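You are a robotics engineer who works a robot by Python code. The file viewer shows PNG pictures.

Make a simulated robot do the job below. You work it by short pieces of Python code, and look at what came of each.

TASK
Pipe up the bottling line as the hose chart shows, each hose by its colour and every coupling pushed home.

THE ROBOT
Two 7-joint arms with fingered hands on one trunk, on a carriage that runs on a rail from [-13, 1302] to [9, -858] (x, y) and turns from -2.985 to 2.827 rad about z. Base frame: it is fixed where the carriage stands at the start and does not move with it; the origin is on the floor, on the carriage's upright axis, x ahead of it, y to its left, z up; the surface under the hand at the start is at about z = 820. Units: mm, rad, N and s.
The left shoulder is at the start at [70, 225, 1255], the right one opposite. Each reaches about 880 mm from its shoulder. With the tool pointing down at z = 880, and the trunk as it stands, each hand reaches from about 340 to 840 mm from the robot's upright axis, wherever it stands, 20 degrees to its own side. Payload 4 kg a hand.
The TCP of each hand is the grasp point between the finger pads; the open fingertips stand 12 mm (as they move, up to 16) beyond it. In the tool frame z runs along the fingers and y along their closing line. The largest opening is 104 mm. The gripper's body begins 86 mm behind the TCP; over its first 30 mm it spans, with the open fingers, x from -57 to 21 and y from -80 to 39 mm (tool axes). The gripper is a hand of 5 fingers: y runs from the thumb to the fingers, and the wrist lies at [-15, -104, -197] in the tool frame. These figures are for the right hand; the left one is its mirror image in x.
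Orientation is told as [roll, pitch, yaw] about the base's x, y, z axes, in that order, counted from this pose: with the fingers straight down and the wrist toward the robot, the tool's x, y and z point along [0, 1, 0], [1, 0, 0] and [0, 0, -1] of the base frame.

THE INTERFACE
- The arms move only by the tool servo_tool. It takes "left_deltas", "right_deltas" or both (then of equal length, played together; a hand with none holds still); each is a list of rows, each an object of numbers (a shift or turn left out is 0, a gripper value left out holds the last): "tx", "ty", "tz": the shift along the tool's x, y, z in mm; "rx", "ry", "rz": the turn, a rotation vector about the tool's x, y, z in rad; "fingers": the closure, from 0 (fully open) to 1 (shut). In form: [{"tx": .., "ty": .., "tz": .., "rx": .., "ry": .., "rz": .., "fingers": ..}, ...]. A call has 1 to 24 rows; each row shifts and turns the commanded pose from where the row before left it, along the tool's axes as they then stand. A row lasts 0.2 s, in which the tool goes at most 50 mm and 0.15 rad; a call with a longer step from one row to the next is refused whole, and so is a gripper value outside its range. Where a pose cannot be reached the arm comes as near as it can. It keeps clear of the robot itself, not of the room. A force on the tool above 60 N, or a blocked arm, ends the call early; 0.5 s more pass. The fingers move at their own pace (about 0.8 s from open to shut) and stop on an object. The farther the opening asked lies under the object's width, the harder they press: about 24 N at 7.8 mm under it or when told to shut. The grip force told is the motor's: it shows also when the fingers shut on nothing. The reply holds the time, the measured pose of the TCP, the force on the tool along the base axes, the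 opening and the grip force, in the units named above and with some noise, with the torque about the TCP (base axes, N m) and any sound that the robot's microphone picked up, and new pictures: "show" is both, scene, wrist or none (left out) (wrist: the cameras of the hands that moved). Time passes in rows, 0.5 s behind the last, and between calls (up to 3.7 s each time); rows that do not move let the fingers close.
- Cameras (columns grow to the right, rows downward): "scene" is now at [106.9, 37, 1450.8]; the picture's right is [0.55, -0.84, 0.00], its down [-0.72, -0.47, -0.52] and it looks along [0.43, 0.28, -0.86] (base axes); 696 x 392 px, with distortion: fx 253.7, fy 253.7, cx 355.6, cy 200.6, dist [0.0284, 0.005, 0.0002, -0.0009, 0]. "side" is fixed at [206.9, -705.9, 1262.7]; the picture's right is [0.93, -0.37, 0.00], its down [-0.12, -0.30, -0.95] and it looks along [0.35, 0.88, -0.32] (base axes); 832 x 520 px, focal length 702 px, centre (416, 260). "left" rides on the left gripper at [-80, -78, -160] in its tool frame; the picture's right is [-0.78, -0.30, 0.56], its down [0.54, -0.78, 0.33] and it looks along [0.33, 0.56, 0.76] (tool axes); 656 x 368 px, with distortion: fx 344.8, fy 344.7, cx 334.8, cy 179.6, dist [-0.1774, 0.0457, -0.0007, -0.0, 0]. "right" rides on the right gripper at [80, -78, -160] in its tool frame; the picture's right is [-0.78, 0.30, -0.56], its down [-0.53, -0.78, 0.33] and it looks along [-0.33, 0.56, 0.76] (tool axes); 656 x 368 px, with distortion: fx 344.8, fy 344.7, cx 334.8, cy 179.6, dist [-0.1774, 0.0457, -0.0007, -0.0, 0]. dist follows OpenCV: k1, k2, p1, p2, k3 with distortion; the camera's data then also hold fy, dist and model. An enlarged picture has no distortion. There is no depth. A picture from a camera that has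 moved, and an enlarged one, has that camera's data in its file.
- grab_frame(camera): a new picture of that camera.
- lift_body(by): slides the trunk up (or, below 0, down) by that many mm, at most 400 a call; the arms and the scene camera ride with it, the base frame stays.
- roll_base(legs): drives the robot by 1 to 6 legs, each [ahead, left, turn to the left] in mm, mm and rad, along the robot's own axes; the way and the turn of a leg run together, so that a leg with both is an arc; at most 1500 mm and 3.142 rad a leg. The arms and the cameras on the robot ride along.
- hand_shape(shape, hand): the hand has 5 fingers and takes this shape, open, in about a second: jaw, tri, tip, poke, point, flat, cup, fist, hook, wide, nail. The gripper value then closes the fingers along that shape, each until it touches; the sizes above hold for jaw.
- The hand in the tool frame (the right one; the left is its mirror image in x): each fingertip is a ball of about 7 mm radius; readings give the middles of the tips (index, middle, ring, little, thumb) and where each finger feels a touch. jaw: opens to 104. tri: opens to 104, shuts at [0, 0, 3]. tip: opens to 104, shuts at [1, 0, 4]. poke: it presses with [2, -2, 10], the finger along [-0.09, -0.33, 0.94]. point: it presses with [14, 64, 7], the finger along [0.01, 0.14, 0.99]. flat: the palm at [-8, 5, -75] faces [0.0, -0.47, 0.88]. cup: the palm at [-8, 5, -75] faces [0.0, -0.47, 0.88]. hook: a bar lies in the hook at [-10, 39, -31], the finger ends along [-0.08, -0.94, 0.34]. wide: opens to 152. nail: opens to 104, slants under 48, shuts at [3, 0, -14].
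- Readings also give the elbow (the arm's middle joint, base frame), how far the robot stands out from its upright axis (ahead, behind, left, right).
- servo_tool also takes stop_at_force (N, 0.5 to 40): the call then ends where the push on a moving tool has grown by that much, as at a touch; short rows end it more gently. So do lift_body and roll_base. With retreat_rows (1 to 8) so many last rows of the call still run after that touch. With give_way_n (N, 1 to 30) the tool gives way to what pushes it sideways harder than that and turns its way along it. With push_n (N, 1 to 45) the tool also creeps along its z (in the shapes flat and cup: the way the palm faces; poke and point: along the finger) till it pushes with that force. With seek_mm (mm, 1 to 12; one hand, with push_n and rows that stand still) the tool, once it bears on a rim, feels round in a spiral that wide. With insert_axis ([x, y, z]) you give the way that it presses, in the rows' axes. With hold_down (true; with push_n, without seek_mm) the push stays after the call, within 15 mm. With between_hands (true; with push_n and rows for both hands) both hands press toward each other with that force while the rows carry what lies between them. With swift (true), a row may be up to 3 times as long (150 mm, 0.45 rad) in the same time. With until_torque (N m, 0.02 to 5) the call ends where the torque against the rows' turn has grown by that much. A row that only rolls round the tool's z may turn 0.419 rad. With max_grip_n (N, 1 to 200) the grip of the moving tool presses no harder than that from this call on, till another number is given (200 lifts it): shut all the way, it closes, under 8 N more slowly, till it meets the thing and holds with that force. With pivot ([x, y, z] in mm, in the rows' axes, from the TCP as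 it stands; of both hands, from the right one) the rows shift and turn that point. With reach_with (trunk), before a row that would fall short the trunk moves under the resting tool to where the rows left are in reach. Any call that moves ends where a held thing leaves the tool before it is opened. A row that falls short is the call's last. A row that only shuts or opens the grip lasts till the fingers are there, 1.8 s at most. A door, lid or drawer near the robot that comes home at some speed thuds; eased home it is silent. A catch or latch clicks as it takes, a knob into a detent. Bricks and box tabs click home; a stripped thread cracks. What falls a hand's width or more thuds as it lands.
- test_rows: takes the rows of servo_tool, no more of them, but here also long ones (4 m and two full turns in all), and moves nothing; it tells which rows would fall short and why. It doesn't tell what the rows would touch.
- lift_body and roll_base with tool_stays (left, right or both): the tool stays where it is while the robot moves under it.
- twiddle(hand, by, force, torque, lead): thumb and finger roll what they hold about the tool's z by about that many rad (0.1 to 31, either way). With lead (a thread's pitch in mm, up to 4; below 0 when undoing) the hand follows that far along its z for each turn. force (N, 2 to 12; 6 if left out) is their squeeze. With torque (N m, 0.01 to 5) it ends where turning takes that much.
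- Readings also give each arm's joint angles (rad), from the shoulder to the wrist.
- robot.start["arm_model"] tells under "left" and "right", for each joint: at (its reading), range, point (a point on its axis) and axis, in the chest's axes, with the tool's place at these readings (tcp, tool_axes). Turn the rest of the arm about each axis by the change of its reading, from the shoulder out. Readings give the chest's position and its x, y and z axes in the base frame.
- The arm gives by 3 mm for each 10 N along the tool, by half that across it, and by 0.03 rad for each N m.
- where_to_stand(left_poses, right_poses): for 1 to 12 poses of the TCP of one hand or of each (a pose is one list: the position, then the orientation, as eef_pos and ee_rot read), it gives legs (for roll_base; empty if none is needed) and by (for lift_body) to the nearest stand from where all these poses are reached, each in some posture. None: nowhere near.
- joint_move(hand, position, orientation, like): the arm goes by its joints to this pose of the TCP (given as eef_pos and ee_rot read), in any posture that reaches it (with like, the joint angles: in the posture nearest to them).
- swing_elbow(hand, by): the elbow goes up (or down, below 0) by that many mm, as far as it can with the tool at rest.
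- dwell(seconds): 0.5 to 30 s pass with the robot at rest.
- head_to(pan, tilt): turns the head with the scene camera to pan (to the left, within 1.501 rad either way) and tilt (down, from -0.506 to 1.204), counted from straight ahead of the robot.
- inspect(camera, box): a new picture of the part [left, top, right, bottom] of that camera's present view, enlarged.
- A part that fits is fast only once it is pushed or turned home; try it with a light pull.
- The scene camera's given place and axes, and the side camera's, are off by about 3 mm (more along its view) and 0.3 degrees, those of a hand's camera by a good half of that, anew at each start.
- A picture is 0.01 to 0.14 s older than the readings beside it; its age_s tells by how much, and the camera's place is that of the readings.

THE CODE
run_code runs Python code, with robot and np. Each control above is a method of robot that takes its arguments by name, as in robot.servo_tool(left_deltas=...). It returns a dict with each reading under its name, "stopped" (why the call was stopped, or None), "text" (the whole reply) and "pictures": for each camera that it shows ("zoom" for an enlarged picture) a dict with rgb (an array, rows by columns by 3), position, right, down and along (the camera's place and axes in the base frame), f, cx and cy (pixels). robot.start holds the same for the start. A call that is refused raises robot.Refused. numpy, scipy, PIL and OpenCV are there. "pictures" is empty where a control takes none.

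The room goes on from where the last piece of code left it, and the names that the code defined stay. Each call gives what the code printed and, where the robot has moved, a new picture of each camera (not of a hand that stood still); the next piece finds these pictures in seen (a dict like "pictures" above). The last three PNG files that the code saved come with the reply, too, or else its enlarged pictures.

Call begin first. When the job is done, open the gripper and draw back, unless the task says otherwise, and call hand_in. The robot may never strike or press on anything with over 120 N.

Request:
begin()

```text
The code runs in /workdir/runs/start0.
time_s: 0.0
left_eef_pos: [369.1, 508.8, 1149.1]
left_ee_rot: [0.001, -0.002, -0.001]
left_contact_force: [0.1, 0.3, -0.8]
left_moment: [0.0, 0.03, 0.0]
left_gripper_width: 103.5
left_gripper_force: 0.0
left_shape: jaw
left_fingertips: [[-5.8, 58.5, 3.5], [10.7, 59.1, 4.5], [27.8, 59.5, -0.3], [43.5, 56.8, -19.0], [-0.4, -59.4, 1.6]]
left_joint angles: [-0.391, 1.124, 1.082, 2.084, 1.377, -1.681, 0.11]
left_elbow: [28.2, 539.5, 1131.8]
right_eef_pos: [511.4, 96.8, 1173.7]
right_ee_rot: [0.001, -0.002, 0.0]
right_contact_force: [-0.6, 0.2, -0.1]
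right_moment: [-0.04, 0.01, -0.03]
right_gripper_width: 103.6
right_gripper_force: 0.0
right_shape: jaw
right_fingertips: [[6.3, 58.4, 3.0], [-10.7, 59.3, 3.9], [-28.1, 59.0, 0.1], [-42.6, 57.3, -19.4], [0.5, -59.5, 1.5]]
right_joint angles: [1.651, 0.065, -1.307, 1.681, -2.126, 1.817, -1.672]
right_elbow: [408.8, -229.9, 1287.8]
trunk travel left (down, up): [-750.0, 190.0]
robot x, y, heading: [0.2, -0.1, 0.0]
stands out: [588.0, 228.0, 1523.0, 1080.0]
chest position: [1.0, 0.0, 1254.8]
chest axes: [[1.0, 0.0, 0.0], [0.0, 1.0, 0.0], [0.0, 0.0, 1.0]]
head pan, tilt: [0.578, 1.03]
at 0 s; pictures: scene, right, left, side
```

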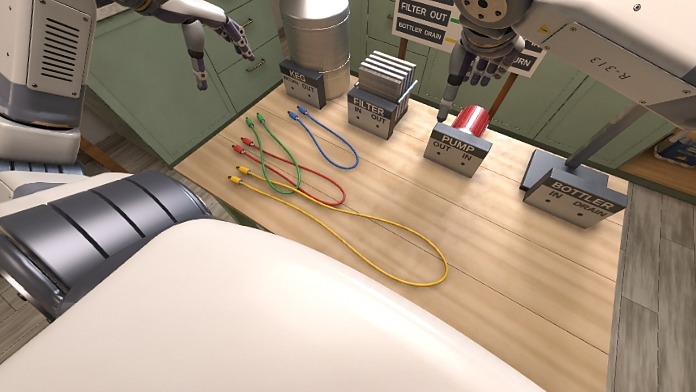

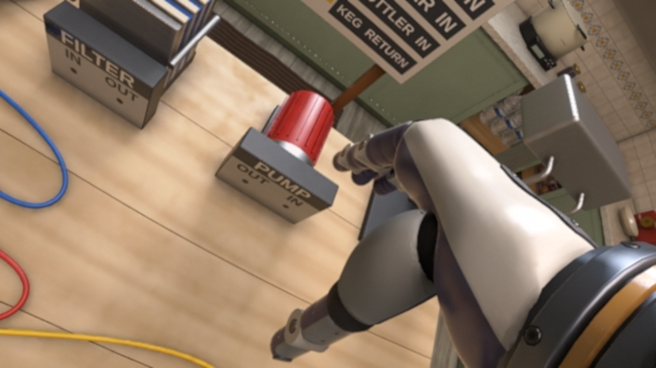

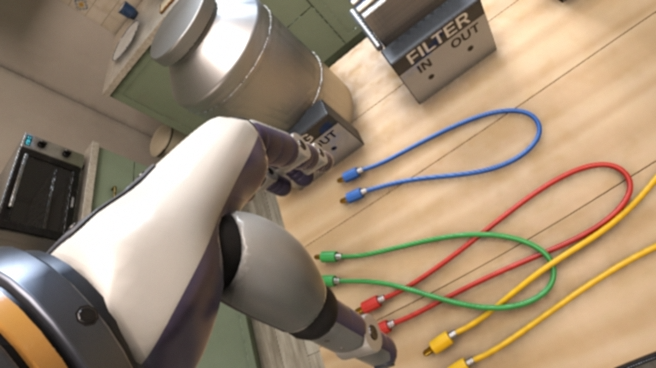

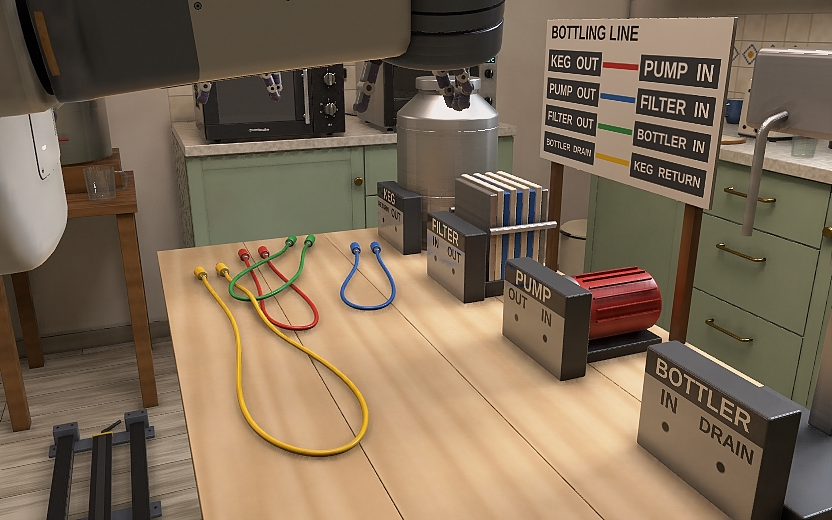

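```python
print(robot.start.keys())
print(robot.start['arm_model'])
for k,v in robot.start['pictures'].items():
    print(k,{a:b for a,b in v.items() if a!='rgb'})
r=robot.inspect(camera='side',box=[520,0,760,220])
r=robot.inspect(camera='side',box=[360,160,520,310])
r=robot.inspect(camera='side',box=[180,210,400,330])
```

```text
dict_keys(['stopped', 'text', 'time_s', 'left_eef_pos', 'left_ee_rot', 'left_contact_force', 'left_moment', 'left_gripper_width', 'left_gripper_force', 'left_shape', 'left_fingertips', 'left_joint angles', 'left_elbow', 'right_eef_pos', 'right_ee_rot', 'right_contact_force', 'right_moment', 'right_gripper_width', 'right_gripper_force', 'right_shape', 'right_fingertips', 'right_joint angles', 'right_elbow', 'trunk travel left (down, up)', 'robot x, y, heading', 'stands out', 'chest position', 'chest axes', 'head pan, tilt', 'pictures', 'arm_model'])
{'left': {'at': [-0.39026, 1.12329, 1.08228, 2.08427, 1.37741, -1.68093, 0.11065], 'range': [[-1.15192, 2.96706], [-0.40143, 2.56563], [-2.56563, 2.56563], [0.03491, 2.51327], [-2.86234, 2.86234], [-2.00713, 2.00713], [-3.00197, 3.00197]], 'point': [[70.0, 155.0, 0.0], [70.0, 225.0, 0.0], [53.2, 317.0, -40.8], [28.7, 539.2, -124.9], [107.1, 547.4, -56.5], [264.4, 523.4, 92.0], [297.5, 523.4, 48.1]], 'axis': [[0.0, -1.0, 0.0], [0.9248, 0.0, -0.3804], [0.1646, -0.9016, 0.4001], [0.6557, -0.203, -0.7272], [-0.7227, 0.1101, -0.6824], [-0.0885, -0.9939, -0.0666], [-0.6019, 0.0001, 0.7985]], 'slides': [False, False, False, False, False, False, False], 'tcp': [368.8, 508.4, -105.2], 'tool_axes': [[0.0003, 1.0, 0.0001], [1.0, -0.0003, 0.0001], [0.0001, 0.0001, -1.0]]}, 'right': {'at': [1.65038, 0.06405, -1.3076, 1.68005, -2.12668, 1.81706, -1.67237], 'range': [[-1.15192, 2.96706], [-0.40143, 2.56563], [-2.56563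, 2.56563], [0.03491, 2.51327], [-2.86234, 2.86234], [-2.00713, 2.00713], [-3.00197, 3.00197]], 'point': [[70.0, -155.0, 0.0], [70.0, -225.0, 0.0], [171.4, -231.5, 8.1], [409.0, -227.5, 32.3], [421.9, -127.9, 60.4], [407.2, 82.1, 115.7], [440.3, 82.1, 71.8]], 'axis': [[0.0, -1.0, 0.0], [0.0795, 0.0, -0.9968], [0.9948, -0.064, 0.0793], [-0.0934, -0.2597, 0.9612], [-0.0677, 0.9648, 0.2541], [-0.7945, 0.1019, -0.5986], [0.6017, -0.0002, -0.7987]], 'slides': [False, False, False, False, False, False, False], 'tcp': [511.6, 97.0, -81.5], 'tool_axes': [[0.0005, 1.0, 0.0001], [1.0, -0.0005, -0.0001], [-0.0001, 0.0001, -1.0]]}}
scene {'position': array([ 106.9,   37. , 1450.8]), 'right': array([ 0.5461, -0.8377,  0.    ]), 'down': array([-0.7178, -0.4679, -0.5156]), 'along': array([ 0.4319,  0.2815, -0.8569]), 'f': 253.7, 'cx': 355.6, 'cy': 200.6, 'fy': 253.7, 'dist': array([ 0.0284,  0.005 ,  0.0002, -0.0009,  0.    ]), 'model': 'radial', 'age_s': 0.117}
right {'position': array([ 434. ,  175.4, 1333.5]), 'right': array([ 0.2966, -0.776 ,  0.5566]), 'down': array([-0.7763, -0.5353, -0.3328]), 'along': array([ 0.5562, -0.3334, -0.7613]), 'f': 344.8, 'cx': 334.8, 'cy': 179.6, 'fy': 344.7, 'dist': array([-0.1774,  0.0457, -0.0007, -0.    ,  0.    ]), 'model': 'radial', 'age_s': 0.117}
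left {'position': array([ 292.1,  427.7, 1309.1]), 'right': array([-0.2956, -0.7759, -0.5574]), 'down': array([-0.777 ,  0.5347, -0.332 ]), 'along': array([ 0.5556,  0.335 , -0.7609]), 'f': 344.8, 'cx': 334.8, 'cy': 179.6, 'fy': 344.7, 'dist': array([-0.1774,  0.0457, -0.0007, -0.    ,  0.    ]), 'model': 'radial', 'age_s': 0.124}
side {'position': array([ 206.9, -705.9, 1262.7]), 'right': array([ 0.9303, -0.3667,  0.    ]), 'down': array([-0.1165, -0.2956, -0.9482]), 'along': array([ 0.3477,  0.8821, -0.3177]), 'f': 701.7, 'cx': 416.0, 'cy': 260.0, 'age_s': 0.128}
at 0 s; pictures: 002_zoom.png, 003_zoom.png, 004_zoom.png
```

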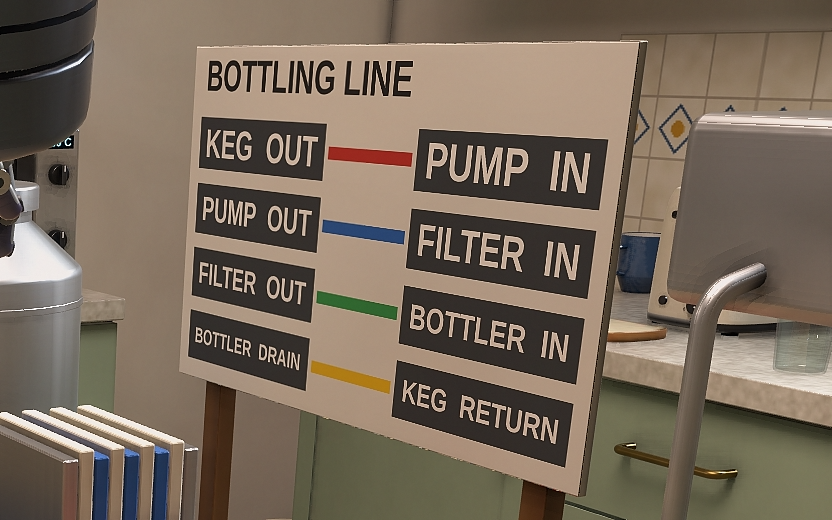

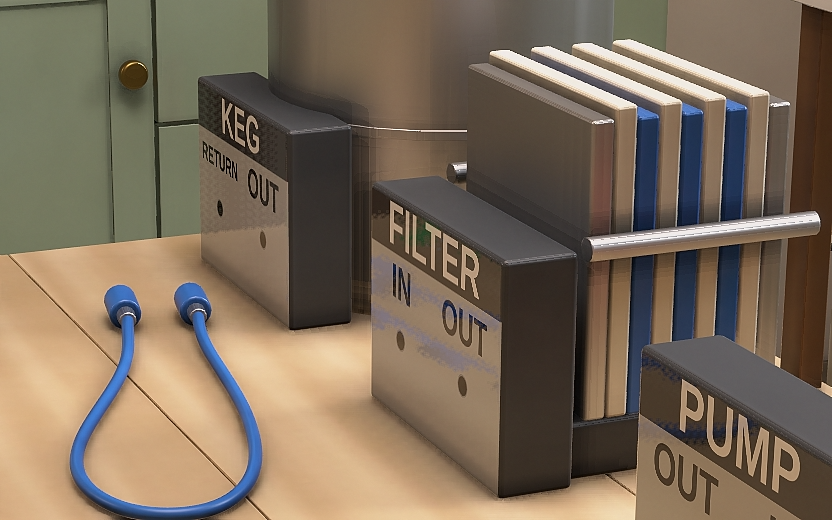

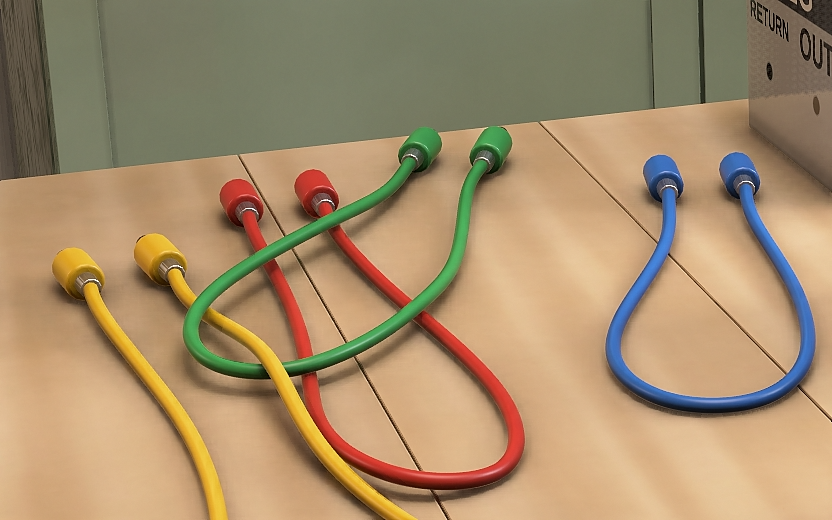

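```python
import numpy as np, cv2, pickle
from PIL import Image
from scipy.spatial.transform import Rotation as Rot
np.set_printoptions(precision=2,suppress=True,linewidth=160)
def ray(p,u,v):
    if 'dist' in p and p['dist'] is not None:
        K=np.array([[p['f'],0,p['cx']],[0,p.get('fy',p['f']),p['cy']],[0,0,1.]])
        x,y=cv2.undistortPointsIter(np.array([[[u,v]]],float),K,np.array(p['dist'],float),None,None,(3,50,1e-9))[0,0]
    else:
        x=(u-p['cx'])/p['f']; y=(v-p['cy'])/p.get('fy',p['f'])
    d=np.array(p['right'])*x+np.array(p['down'])*y+np.array(p['along'])
    return np.array(p['position'],float),d/np.linalg.norm(d)
def onz(p,u,v,z):
    o,d=ray(p,u,v); return o+d*(z-o[2])/d[2]
def onplane(p,u,v,p0,n):
    o,d=ray(p,u,v); return o+d*np.dot(np.array(p0)-o,n)/np.dot(d,n)
def tri(*obs):
    A=np.zeros((3,3));b=np.zeros(3);rs=[]
    for p,u,v in obs:
        o,d=ray(p,u,v);M=np.eye(3)-np.outer(d,d);A+=M;b+=M@o;rs.append((o,M))
    X=np.linalg.solve(A,b)
    return X,np.array([np.linalg.norm(M@(X-o)) for o,M in rs])
def proj(p,X):
    X=np.atleast_2d(np.array(X,float))-p['position']
    c=np.stack([X@p['right'],X@p['down'],X@p['along']],1)
    x=c[:,0]/c[:,2];y=c[:,1]/c[:,2]
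    if 'dist' in p and p['dist'] is not None:
        k1,k2,p1,p2,k3=p['dist'];r2=x*x+y*y;s=1+k1*r2+k2*r2*r2+k3*r2**3
        x,y=x*s+2*p1*x*y+p2*(r2+2*x*x),y*s+p1*(r2+2*y*y)+2*p2*x*y
    return np.stack([x*p['f']+p['cx'],y*p.get('fy',p['f'])+p['cy']],1).squeeze()
def zoom(cam,box):
    return robot.inspect(camera=cam,box=[int(round(b)) for b in box])['pictures']['zoom']
z1=zoom('left',[300,150,440,230])
z2=zoom('left',[300,230,500,368])
z3=zoom('scene',[215,85,335,200])
for z in (z1,z2,z3): print({a:b for a,b in z.items() if a!='rgb'}, z['rgb'].shape)
```

```text
{'position': array([ 292.1,  427.7, 1309.1]), 'right': array([-0.3 , -0.78, -0.56]), 'down': array([-0.78,  0.53, -0.33]), 'along': array([ 0.56,  0.34, -0.76]), 'f': 1575.0, 'cx': 162.5, 'cy': 137.7, 'age_s': 0.124} (373, 656, 3)
{'position': array([ 292.1,  427.7, 1309.1]), 'right': array([-0.3 , -0.78, -0.56]), 'down': array([-0.78,  0.53, -0.33]), 'along': array([ 0.56,  0.34, -0.76]), 'f': 813.6, 'cx': 155.7, 'cy': -119.7, 'age_s': 0.124} (373, 656, 3)
{'position': array([ 106.9,   37. , 1450.8]), 'right': array([ 0.55, -0.84,  0.  ]), 'down': array([-0.72, -0.47, -0.52]), 'along': array([ 0.43,  0.28, -0.86]), 'f': 864.2, 'cx': 619.7, 'cy': 391.3, 'age_s': 0.117} (390, 696, 3)
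at 0 s; pictures: 005_zoom.png, 006_zoom.png, 007_zoom.png
```

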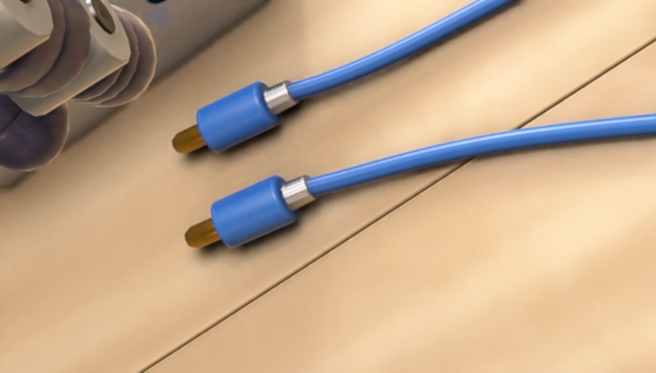

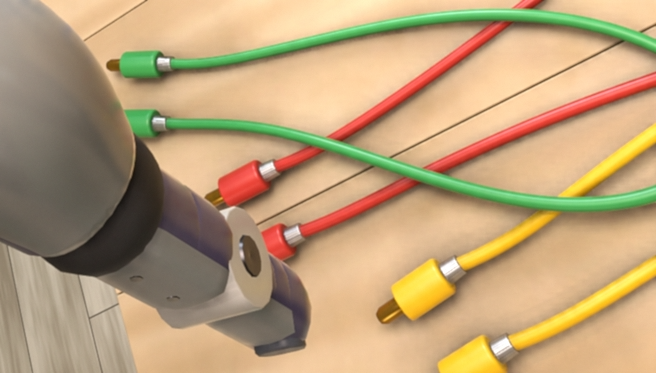

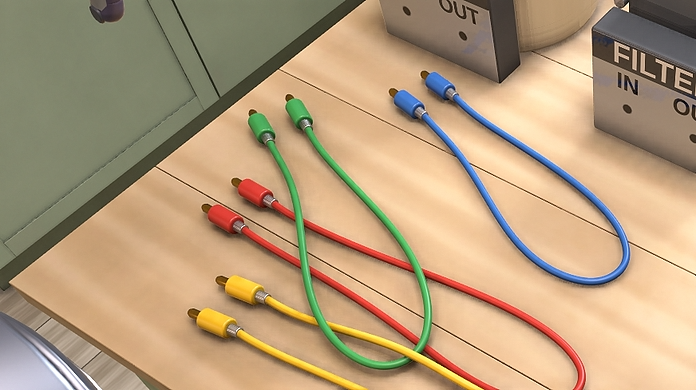

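```python
P=robot.start['pictures']
sc,sd,lf,rt=P['scene'],P['side'],P['left'],P['right']
# blue plugs
for nm,pts in {'b1':[(173,146),(200,133),(270,101),(294,93)],'b2':[(186,241),(217,228),(287,197),(311,188)]}.items():
    Q=[onz(z1,u,v,829) for u,v in pts]; print(nm,Q,[np.linalg.norm(Q[i+1]-Q[i]) for i in range(3)])
print(np.linalg.norm(onz(z1,227,93,829)-onz(z1,248,141,829)))
print('tri blue',tri((z1,240,117),(z3,438,86),(sd,376,247)))
print('tri blue',tri((z1,252,212),(z3,408,103),(sd,355,248)))
for nm,(u,v) in {'g1':(298,112),'g2':(261,126),'r1':(255,193),'r2':(224,218),'y1':(244,290),'y2':(214,322)}.items(): print(nm,onz(z3,u,v,829))
print('table corners',onz(sc,173,167,820),onz(sc,628,183,820),onz(sc,607,390,820),onz(sd,158,252,820),onz(sd,203,519,820))
print('keg ret',tri((z3,407,10),(sd,383.5,220)))
print('keg out',tri((z3,462,35),(sd,393.5,227.5)))
print('filter in',tri((z3,627,108),(sd,436,252),(lf,431,76)))
print('filter out',tri((z3,693,138),(sd,453,263.5),(lf,468,59),(rt,121,100)))
print('pump out',tri((sc,438,157),(sd,516.5,318),(rt,246,190)))
print('pump in',tri((sc,459,166),(sd,545,338),(rt,286,207)))
print('bot in',tri((sc,548,201),(sd,665,427)))
print('bot drain',tri((sc,577,214),(sd,721,467)))
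z4=zoom('scene',[410,90,640,240])
z5=zoom('scene',[270,40,430,150])
```

```text
b1 [array([636.36, 636.09, 829.  ]), array([634.16, 623.25, 829.  ]), array([627.98, 591.28, 829.  ]), array([624.78, 581.14, 829.  ])] [np.float64(13.023470109296223), np.float64(32.56578458248296), np.float64(10.63546220053904)]
b2 [array([595.72, 645.29, 829.  ]), array([592.95, 631.22, 829.  ]), array([587.5 , 600.25, 829.  ]), array([585.1, 590.2, 829. ])] [np.float64(14.335852452303925), np.float64(31.449996818987266), np.float64(10.332757291948694)]
24.521089508059056
tri blue (array([633.08, 607.75, 828.5 ]), array([3.06, 3.02, 2.92]))
tri blue (array([592.66, 616.98, 829.34]), array([2.4 , 2.48, 1.23]))
g1 [521.81 707.71 829.  ]
g2 [485.69 724.86 829.  ]
r1 [415.15 661.99 829.  ]
r2 [375.75 663.25 829.  ]
y1 [324.43 583.9  829.  ]
y2 [284.62 580.06 829.  ]
table corners [218.15 783.68 820.  ] [ 910.42 -390.38  820.  ] [ 332.52 -398.24  820.  ] [216.96 765.92 820.  ] [ 221.69 -119.57  820.  ]
keg ret (array([680.09, 685.29, 862.61]), array([0.56, 0.56]))
keg out (array([674.02, 603.9 , 868.05]), array([0.75, 0.75]))
filter in (array([676.39, 398.41, 871.6 ]), array([2.73, 5.83, 3.12]))
filter out (array([677.32, 327.14, 865.51]), array([ 1.98, 11.4 , 14.56,  8.14]))
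pump out (array([672.05, 101.91, 862.64]), array([5.88, 7.76, 4.56]))
pump in (array([680.47,  34.95, 859.37]), array([8.82, 5.91, 4.68]))
bot in (array([ 687.09, -201.27,  859.53]), array([1.4, 1.4]))
bot drain (array([ 692.48, -273.81,  854.62]), array([3., 3.]))
at 0 s; pictures: 008_zoom.png, 009_zoom.png
```

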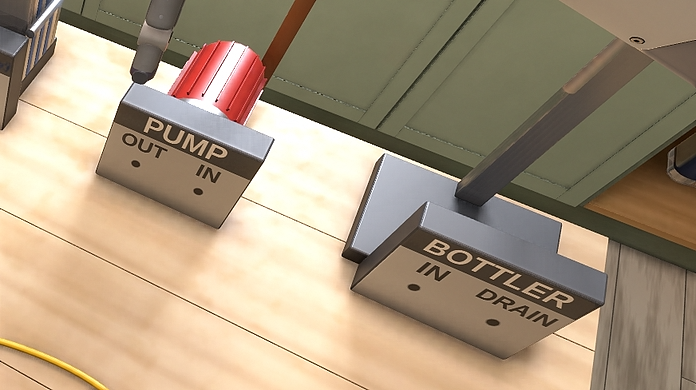

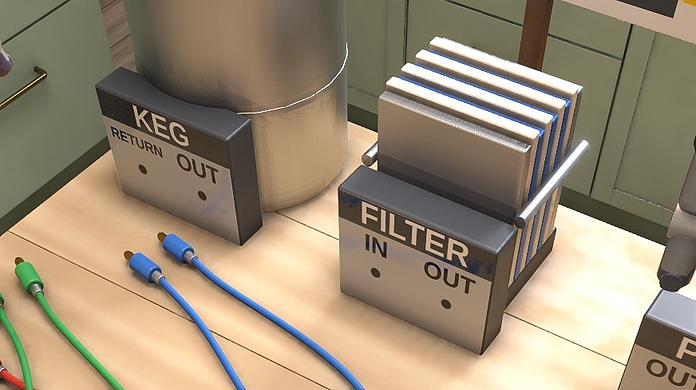

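```python
z6=zoom('side',[215,250,335,335])
z7=zoom('left',[470,210,610,330])
def length(p,pts,z=825):
    Q=np.array([onz(p,u,v,z) for u,v in pts]);return np.sum(np.linalg.norm(np.diff(Q,axis=0),axis=1)),Q[:,:2].round()
print('blue',length(sc,[(292,114),(305,128),(318,148),(328,162),(340,167),(351,167),(358,160),(354,149),(340,138),(322,126),(301,109)]))
print('green',length(sc,[(250,122),(260,140),(263,160),(266,178),(276,190),(288,193),(298,186),(300,174),(292,155),(275,138),(261,118)]))
print('red',length(sc,[(238,149),(262,163),(285,180),(305,193),(325,203),(338,204),(345,197),(338,185),(320,174),(290,164),(265,152),(247,141)]))
print('yellow',length(sc,[(235,180),(262,193),(295,207),(325,227),(355,252),(385,274),(410,284),(432,285),(446,274),(444,258),(428,240),(400,226),(365,215),(330,205),(297,188),(268,180),(244,170)]))
```

```text
blue (np.float64(698.8128052844232), array([[602., 633.],
       [572., 549.],
       [524., 456.],
       [494., 394.],
       [498., 350.],
       [517., 322.],
       [553., 319.],
       [585., 355.],
       [600., 421.],
       [613., 506.],
       [641., 623.]]))
green (np.float64(736.9632928324346), array([[490., 728.],
       [446., 639.],
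       [388., 570.],
       [341., 513.],
       [325., 459.],
       [336., 422.],
       [371., 414.],
       [409., 437.],
       [454., 507.],
       [480., 603.],
       [526., 710.]]))
red (np.float64(831.1319610147991), array([[378., 669.],
       [377., 564.],
       [367., 461.],
       [363., 381.],
       [368., 312.],
       [385., 278.],
       [416., 275.],
       [439., 316.],
       [442., 386.],
       [422., 489.],
       [416., 588.],
       [419., 671.]]))
yellow (np.float64(1364.4657384813129), array([[285., 585.],
       [295., 485.],
       [311., 375.],
       [307., 266.],
       [293., 160.],
       [286.,  68.],
       [298.,   6.],
       [325., -39.],
       [368., -56.],
       [403., -37.],
       [425.,  17.],
       [421.,  98.],
       [397., 195.],
       [370., 296.],
       [364., 412.],
       [339., 503.],
       [327., 591.]]))
at 0 s; pictures: 010_zoom.png, 011_zoom.png
```

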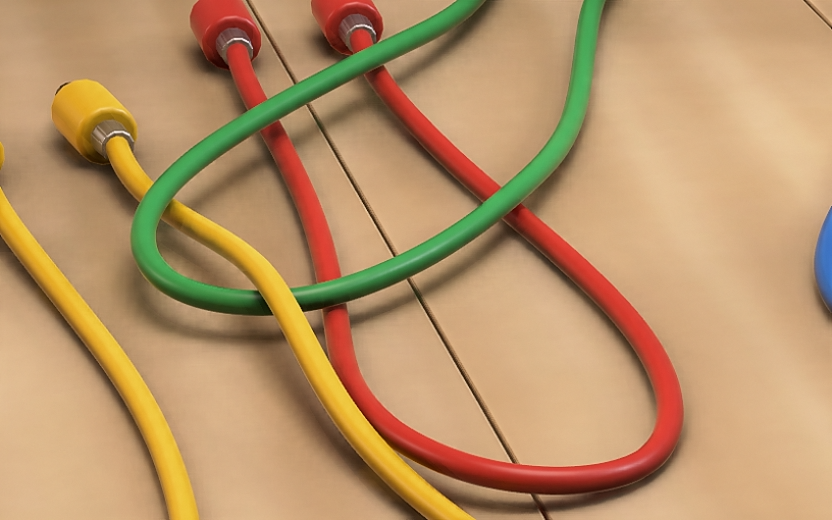

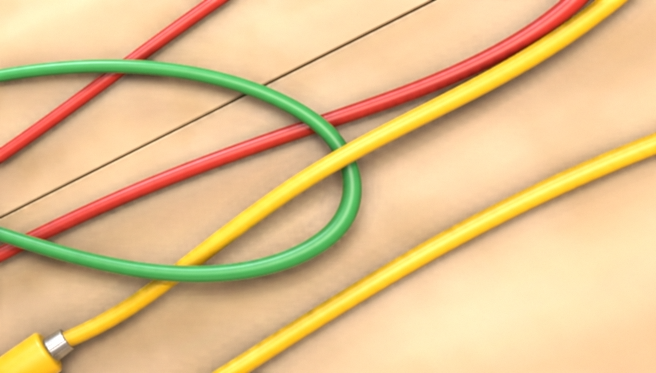

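```python
R0=np.array([[0,1,0],[1,0,0],[0,0,-1.]]).T
def eul2R(e): return Rot.from_euler('xyz',e).as_matrix()@R0
def R2eul(R): return Rot.from_matrix(R@R0.T).as_euler('xyz')
S=dict(robot.start)
def upd(r):
    for k,v in r.items():
        if k!='pictures': S[k]=v
    return r
def pose(h): return np.array(S[h+'_eef_pos'],float),eul2R(S[h+'_ee_rot'])
def rows_to(p0,Ra,p1,Rb,step=40,rstep=0.12,fingers=None,nmin=1):
    rv=Rot.from_matrix(Ra.T@Rb).as_rotvec()
    n=max(nmin,int(np.ceil(np.linalg.norm(p1-p0)/step)),int(np.ceil(np.linalg.norm(rv)/rstep)))
    rows=[];R=Ra.copy()
    for i in range(n):
        t=R.T@((p1-p0)/n);w=rv/n
        d=dict(tx=float(t[0]),ty=float(t[1]),tz=float(t[2]),rx=float(w[0]),ry=float(w[1]),rz=float(w[2]))
        if fingers is not None: d['fingers']=float(fingers)
        rows.append(d);R=R@Rot.from_rotvec(w).as_matrix()
    return rows
def brief(h,r=None):
    print(h,'t',S['time_s'],'pos',np.array(S[h+'_eef_pos']),'rot',np.array(S[h+'_ee_rot']).round(3).tolist(),'F',np.array(S[h+'_contact_force']),'w',S[h+'_gripper_width'],'gf',S[h+'_gripper_force'],'stop',S.get('stopped'))
def servo(h,rows,**kw):
    r=None
    for i in range(0,len(rows),24):
        r=upd(robot.servo_tool(**{h+'_deltas':rows[i:i+24]},**kw))
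        if r['stopped']: print('STOPPED',r['stopped']);break
    return r
def move(h,p=None,R=None,step=40,rstep=0.12,fingers=None,quiet=False,nmin=1,**kw):
    p0,Ra=pose(h)
    p=p0 if p is None else np.array(p,float); R=Ra if R is None else R
    r=servo(h,rows_to(p0,Ra,p,R,step,rstep,fingers,nmin),**kw)
    if not quiet: brief(h)
    e=np.linalg.norm(pose(h)[0]-p)
    if e>4 and not r['stopped']: print('OFF by',e,r['text'][:400])
    return r
def test(h,*wps):
    p0,Ra=pose(h);rows=[]
    for p,R in wps:
        p=np.array(p,float);rows+=rows_to(p0,Ra,p,R,step=150,rstep=0.4);p0,Ra=p,R
    r=robot.test_rows(**{h+'_deltas':rows});print(len(rows),r['text']);return r
def grip(h,f,**kw):
    return servo(h,[{'fingers':float(f)}],**kw)
for sh in ['tri','tip','nail']:
    r=upd(robot.hand_shape(shape=sh,hand='right'))
    print(sh,S['right_gripper_width'],S['right_fingertips'])
    for f in (0.6,0.7,0.8):
        r=grip('right',f);print(f,S['right_gripper_width'],S['right_fingertips'])
    z=zoom('side',[370,20,530,150]); Image.fromarray(z['rgb']).save(f'shape_{sh}.png')
print(r['text'])
```

```text
tri 102.2 [[7.9, 57.5, 3.0], [-9.1, 59.9, 3.4], [-24.6, -7.7, -49.1], [-35.8, -9.0, -55.7], [0.5, -59.5, 1.5]]
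0.6 40.6 [[8.9, 26.9, 4.0], [-9.6, 27.0, 4.1], [-25.0, -6.8, -55.7], [-36.0, -8.0, -61.4], [0.0, -28.1, 3.3]]
0.7 29.2 [[8.9, 21.6, 4.8], [-8.4, 21.6, 3.5], [-25.1, -7.0, -55.5], [-36.9, -8.0, -61.8], [0.4, -20.3, 3.2]]
0.8 17.3 [[8.8, 16.0, 3.6], [-8.4, 15.7, 4.2], [-25.1, -7.0, -55.5], [-36.9, -8.0, -61.8], [-0.1, -15.0, 3.4]]
tip 100.9 [[0.8, 56.1, 3.3], [-9.0, -2.6, -44.6], [-25.1, -7.0, -55.5], [-36.9, -8.0, -61.8], [-0.2, -58.9, 1.7]]
0.6 41.1 [[1.2, 27.3, 4.2], [-9.4, -3.7, -47.1], [-24.7, -6.7, -55.0], [-36.6, -8.3, -62.1], [-0.4, -28.3, 2.4]]
0.7 29.6 [[0.8, 19.4, 3.2], [-9.4, -3.7, -47.1], [-25.0, -7.2, -55.6], [-36.6, -8.3, -62.1], [0.4, -20.3, 2.8]]
0.8 22.9 [[0.2, 12.2, 1.4], [-8.3, -3.1, -48.9], [-24.6, -7.4, -56.8], [-35.7, -8.1, -63.7], [1.1, -12.6, 0.0]]
nail 91.4 [[-0.4, 58.0, 2.4], [-8.8, -3.9, -46.9], [-24.9, -6.8, -54.6], [-37.8, -7.5, -61.8], [0.1, -58.8, 2.3]]
0.6 41.5 [[0.5, 28.4, -14.1], [-8.8, -3.9, -46.9], [-24.8, -7.0, -55.6], [-35.7, -8.5, -61.6], [1.0, -28.4, -14.0]]
0.7 30.5 [[2.0, 23.2, -12.7], [-8.8, -3.9, -46.9], [-25.5, -6.9, -54.7], [-36.7, -7.3, -61.5], [2.5, -23.4, -15.0]]
0.8 20.0 [[2.7, 15.7, -13.5], [-9.0, -4.4, -47.8], [-24.6, -6.9, -56.0], [-36.2, -8.9, -62.3], [1.5, -16.9, -16.0]]
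time_s: 13.6
left_eef_pos: [369.1, 508.8, 1149.1]
left_ee_rot: [0.001, -0.002, -0.001]
left_contact_force: [0.2, -0.2, 0.6]
left_mean force: [0.16, -0.02, 0.04]
left_moment: [-0.01, 0.04, -0.01]
left_gripper_width: 103.5
left_gripper_force: 0.0
left_shape: jaw
left_fingertips: [[-5.8, 58.5, 3.5], [10.7, 59.1, 4.5], [27.8, 59.5, -0.3], [43.5, 56.8, -19.0], [-0.4, -59.4, 1.6]]
left_joint angles: [-0.391, 1.124, 1.082, 2.084, 1.377, -1.681, 0.11]
left_elbow: [28.2, 539.5, 1131.8]
right_eef_pos: [511.4, 96.8, 1173.7]
right_ee_rot: [0.001, -0.002, 0.0]
right_contact_force: [0.9, 0.6, 0.0]
right_mean force: [0.05, 0.14, -0.02]
right_moment: [-0.01, -0.01, -0.01]
right_gripper_width: 20.0
right_gripper_force: 0.1
right_shape: nail
right_fingertips: [[2.7, 15.7, -13.5], [-9.0, -4.4, -47.8], [-24.6, -6.9, -56.0], [-36.2, -8.9, -62.3], [1.5, -16.9, -16.0]]
right_joint angles: [1.651, 0.065, -1.307, 1.681, -2.126, 1.817, -1.672]
right_elbow: [408.8, -229.9, 1287.8]
right joints allow a turn about the tool's z of: [1.222, -1.047]
trunk travel left (down, up): [-750.0, 190.0]
robot x, y, heading: [0.2, -0.1, 0.0]
stands out: [571.0, 228.0, 1523.0, 1080.0]
chest position: [1.0, 0.0, 1254.8]
chest axes: [[1.0, 0.0, 0.0], [0.0, 1.0, 0.0], [0.0, 0.0, 1.0]]
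head pan, tilt: [0.578, 1.03]
at 14 s; pictures: scene, right, side, shape_tri.png, shape_tip.png, shape_nail.png
```

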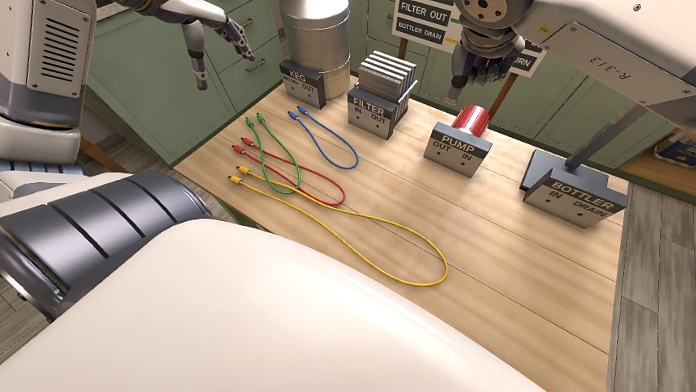

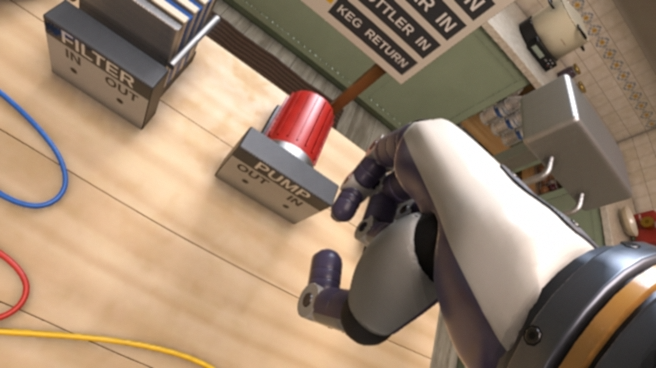

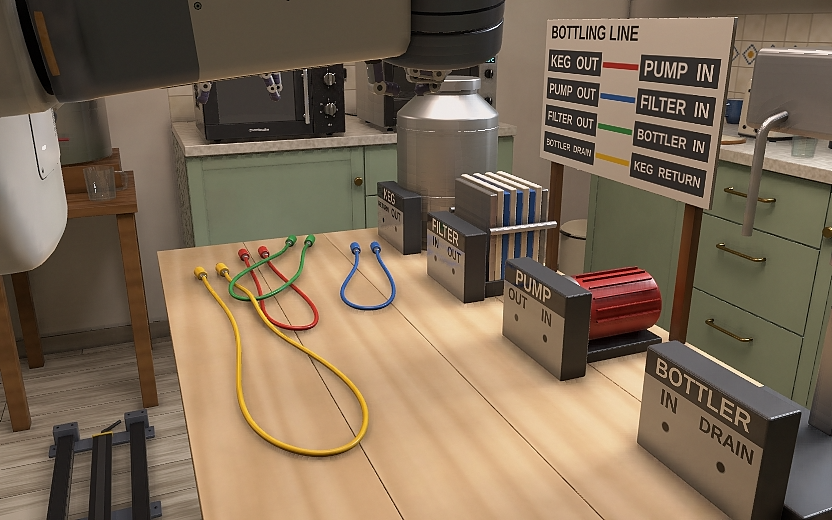

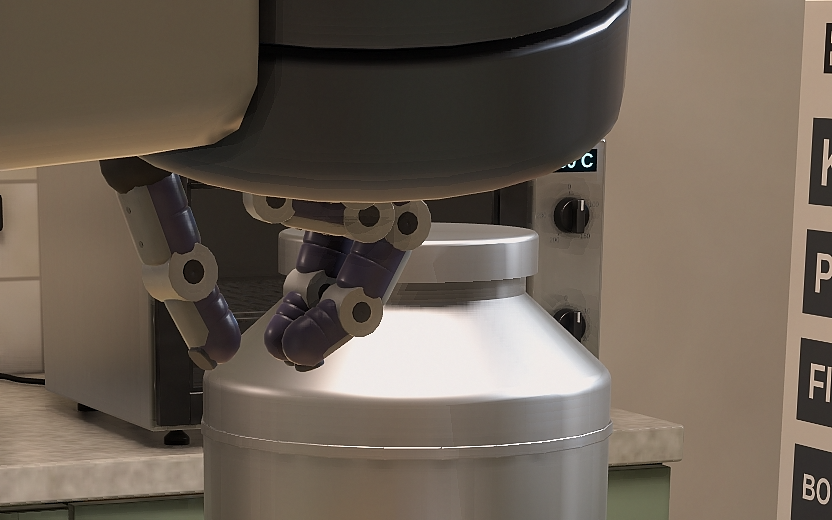

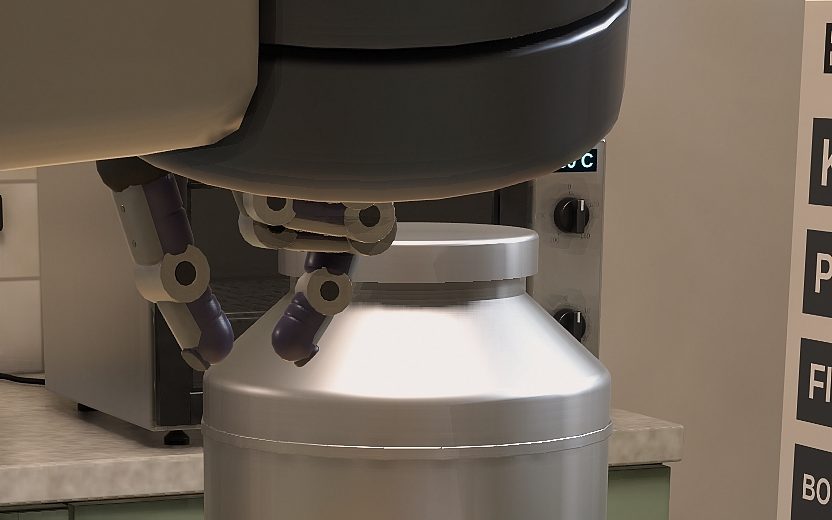

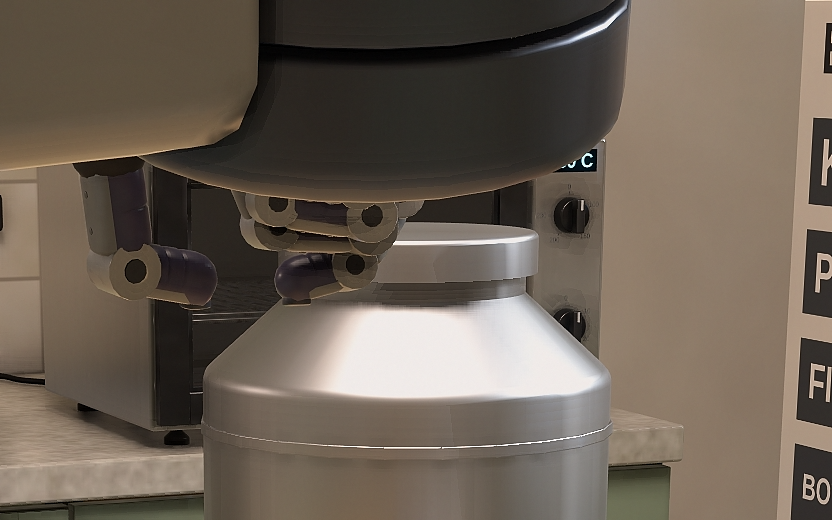

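```python
r=upd(robot.hand_shape(shape='tri',hand='right'))
r=upd(robot.head_to(pan=1.4,tilt=0.5))
Image.fromarray(r['pictures']['scene']['rgb']).save('a.png')
def GR(az,tilt=20,roll=0):
    a=np.radians(az);t=np.radians(tilt)
    n=np.array([np.cos(a),np.sin(a),0]);up=np.array([0,0,1.])
    z=-up*np.cos(t)+n*np.sin(t);x=n*np.cos(t)+up*np.sin(t);y=np.cross(z,x)
    return Rot.from_rotvec(n*np.radians(roll)).as_matrix()@np.stack([x,y,z],1)
def PL(p,R): return [float(v) for v in list(p)+list(R2eul(R))]
print(R2eul(GR(90,0)),R2eul(GR(80,20)),R2eul(GR(0,20)))
for poses in ([PL([610,500,830],GR(80,0)),PL([590,460,835],GR(80,20))],[PL([660,102,868],GR(0,20))],[PL([590,460,835],GR(80,20)),PL([660,102,868],GR(0,20))],[PL([660,685,868],GR(0,20))],[PL([285,580,835],GR(90,20))]):
    print(robot.where_to_stand(right_poses=poses)['text'])
```

```text
[ 0.  0. -0.] [ 0.35 -0.   -0.17] [ 0.35  0.   -1.57]
legs: [[-4.8, 460.0, 0.0]]
by: -100.0
legs: [[-1.7, 160.1, 0.0], [0.0, 0.0, 0.262]]
by: -100.0
legs: [[-2.4, 229.6, 0.0], [0.0, 0.0, 0.262]]
by: -100.0
legs: [[-6.9, 667.2, 0.0], [0.0, 0.0, 0.524]]
by: -100.0
legs: [[-3.8, 367.2, 0.0]]
by: 0.0
at 17 s; pictures: scene, right, side, a.png
```

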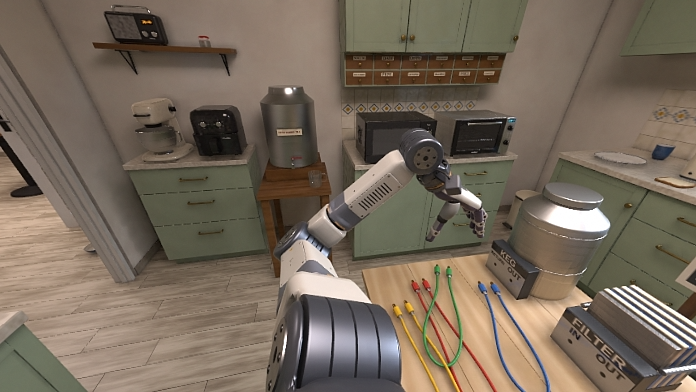

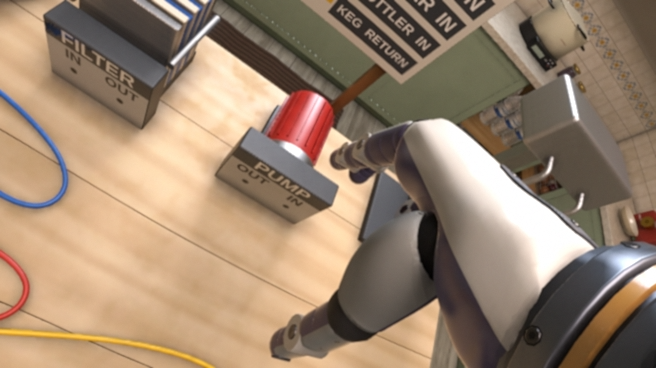

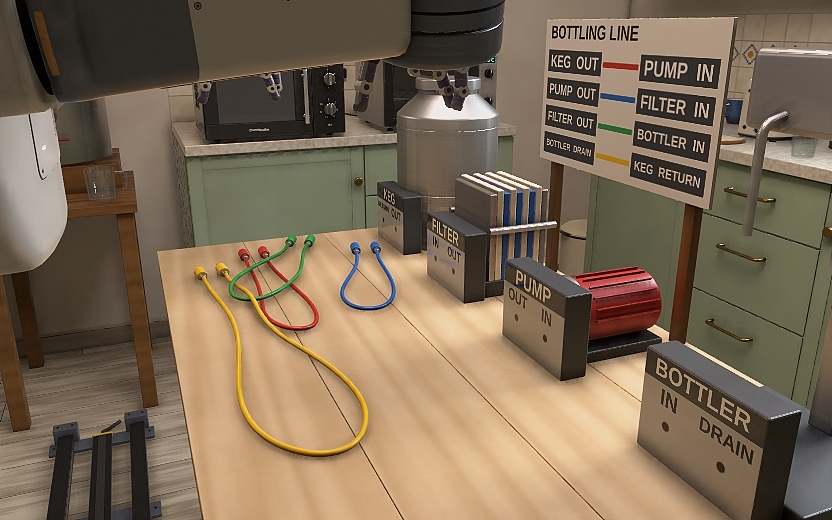

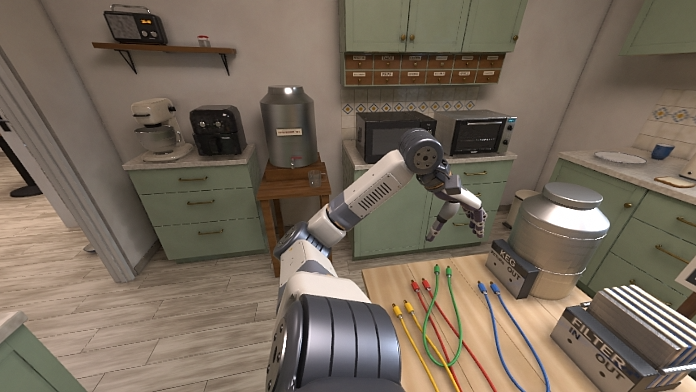

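```python
a=r['pictures']['scene']
print(onz(a,358,256,0),onz(a,277,276,0))
AM=robot.start['arm_model']
def fk(h,q,chest=None,axes=None):
    m=AM[h];T=np.eye(4);pts=[]
    for i in range(7):
        ax=np.array(m['axis'][i]);ax=ax/np.linalg.norm(ax);pt=np.array(m['point'][i])
        pts.append((T@np.r_[pt,1])[:3])
        Ri=Rot.from_rotvec(ax*(q[i]-m['at'][i])).as_matrix();Ti=np.eye(4);Ti[:3,:3]=Ri;Ti[:3,3]=pt-Ri@pt
        T=T@Ti
    c=np.array(S['chest position'] if chest is None else chest,float);A=np.array(S['chest axes'] if axes is None else axes,float).T
    p=(T@np.r_[m['tcp'],1])[:3];R=T[:3,:3]@np.array(m['tool_axes']).T
    return c+A@p,A@R,np.array([c+A@x for x in pts])
from scipy.optimize import least_squares
def ik(h,p,R,q0,chest=None,axes=None,w=3):
    rg=np.array(AM[h]['range']);q0=np.clip(q0,rg[:,0]+.06,rg[:,1]-.06)
    def f(q):
        P_,R_,_=fk(h,q,chest,axes)
        return np.r_[P_-p,300*Rot.from_matrix(R_@R.T).as_rotvec(),w*(q-q0)]
    s=least_squares(f,q0,bounds=(rg[:,0]+.05,rg[:,1]-.05))
    return s.x,np.linalg.norm(s.fun[:6])
print(fk('right',S['right_joint angles'])[0])
r=upd(robot.head_to(pan=0.0,tilt=1.0))
r=upd(robot.roll_base(legs=[[0,560,0]]))
print(r['text'])
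```

```text
[ 382.56 1787.43    0.  ] [-292.65 1667.43    0.  ]
[ 512.55   96.78 1173.74]
time_s: 24.4
left_eef_pos: [362.3, 1060.5, 1151.0]
left_ee_rot: [0.001, -0.002, -0.003]
left_contact_force: [-0.7, -0.6, -0.6]
left_moment: [0.01, -0.01, 0.01]
left_gripper_width: 103.5
left_gripper_force: 0.0
left_shape: jaw
left_fingertips: [[-5.8, 58.5, 3.5], [10.7, 59.1, 4.5], [27.8, 59.5, -0.3], [43.5, 56.8, -19.0], [-0.4, -59.4, 1.6]]
left_joint angles: [-0.391, 1.124, 1.082, 2.084, 1.377, -1.681, 0.11]
left_elbow: [25.2, 1092.8, 1129.9]
right_eef_pos: [506.2, 650.1, 1173.7]
right_ee_rot: [0.001, -0.002, -0.002]
right_contact_force: [0.5, 0.3, 1.1]
right_moment: [-0.04, 0.05, 0.0]
right_gripper_width: 96.8
right_gripper_force: 0.1
right_shape: tri
right_fingertips: [[9.2, 58.8, 3.3], [-8.8, 59.1, 4.2], [-24.6, -6.9, -56.0], [-36.2, -8.9, -62.3], [0.1, -58.9, 1.4]]
right_joint angles: [1.651, 0.065, -1.307, 1.679, -2.126, 1.817, -1.672]
right_elbow: [402.6, 324.9, 1284.8]
trunk travel left (down, up): [-750.0, 190.0]
robot x, y, heading: [-4.5, 551.9, -0.001]
stands out: [588.0, 228.0, 970.0, 1633.0]
chest position: [-5.2, 551.9, 1254.9]
chest axes: [[1.0, -0.0006, 0.0003], [0.0006, 1.0, 0.0009], [-0.0003, -0.0009, 1.0]]
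head pan, tilt: [-0.002, 0.998]
at 25 s; pictures: scene, right, left, side
```

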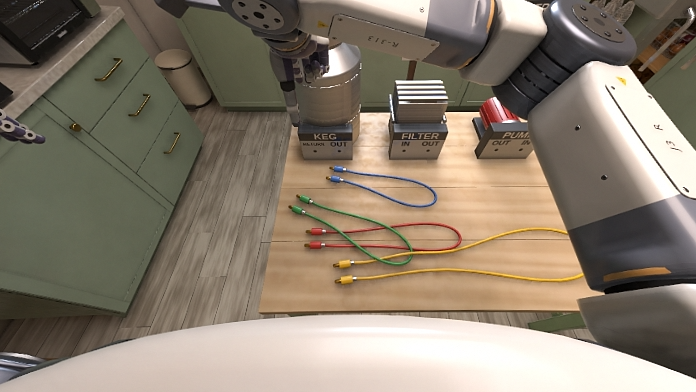

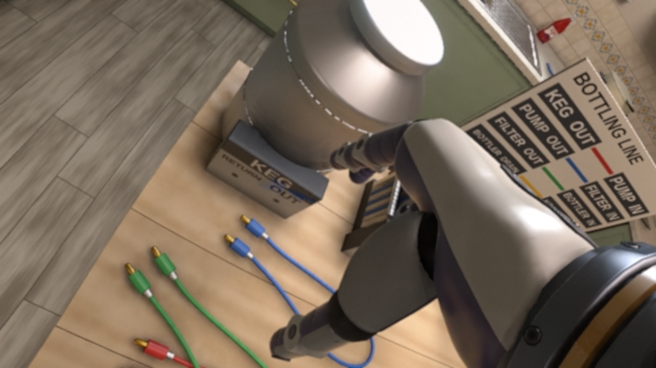

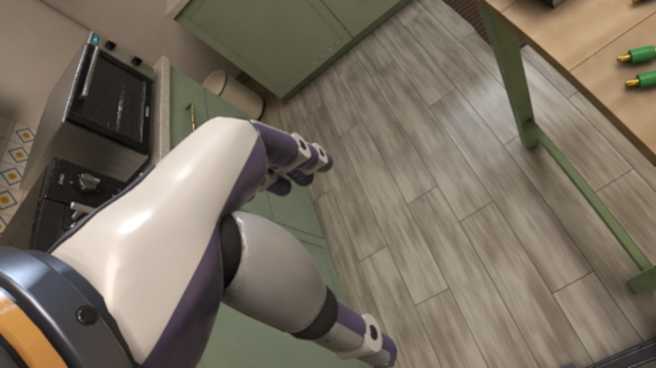

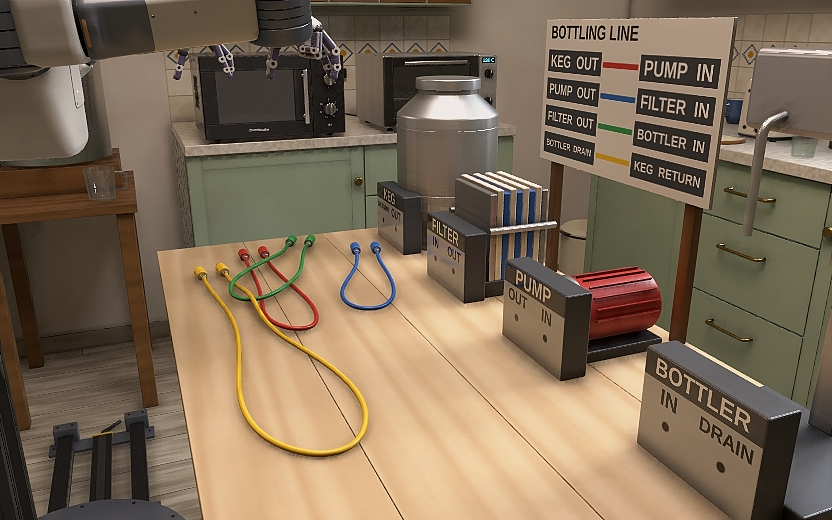

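```python
h1=zoom('scene',[285,115,455,205])
s1=zoom('side',[365,175,515,310])
r1=zoom('right',[190,110,350,270])
```

```text
at 27 s; pictures: 039_zoom.png, 040_zoom.png, 041_zoom.png
```

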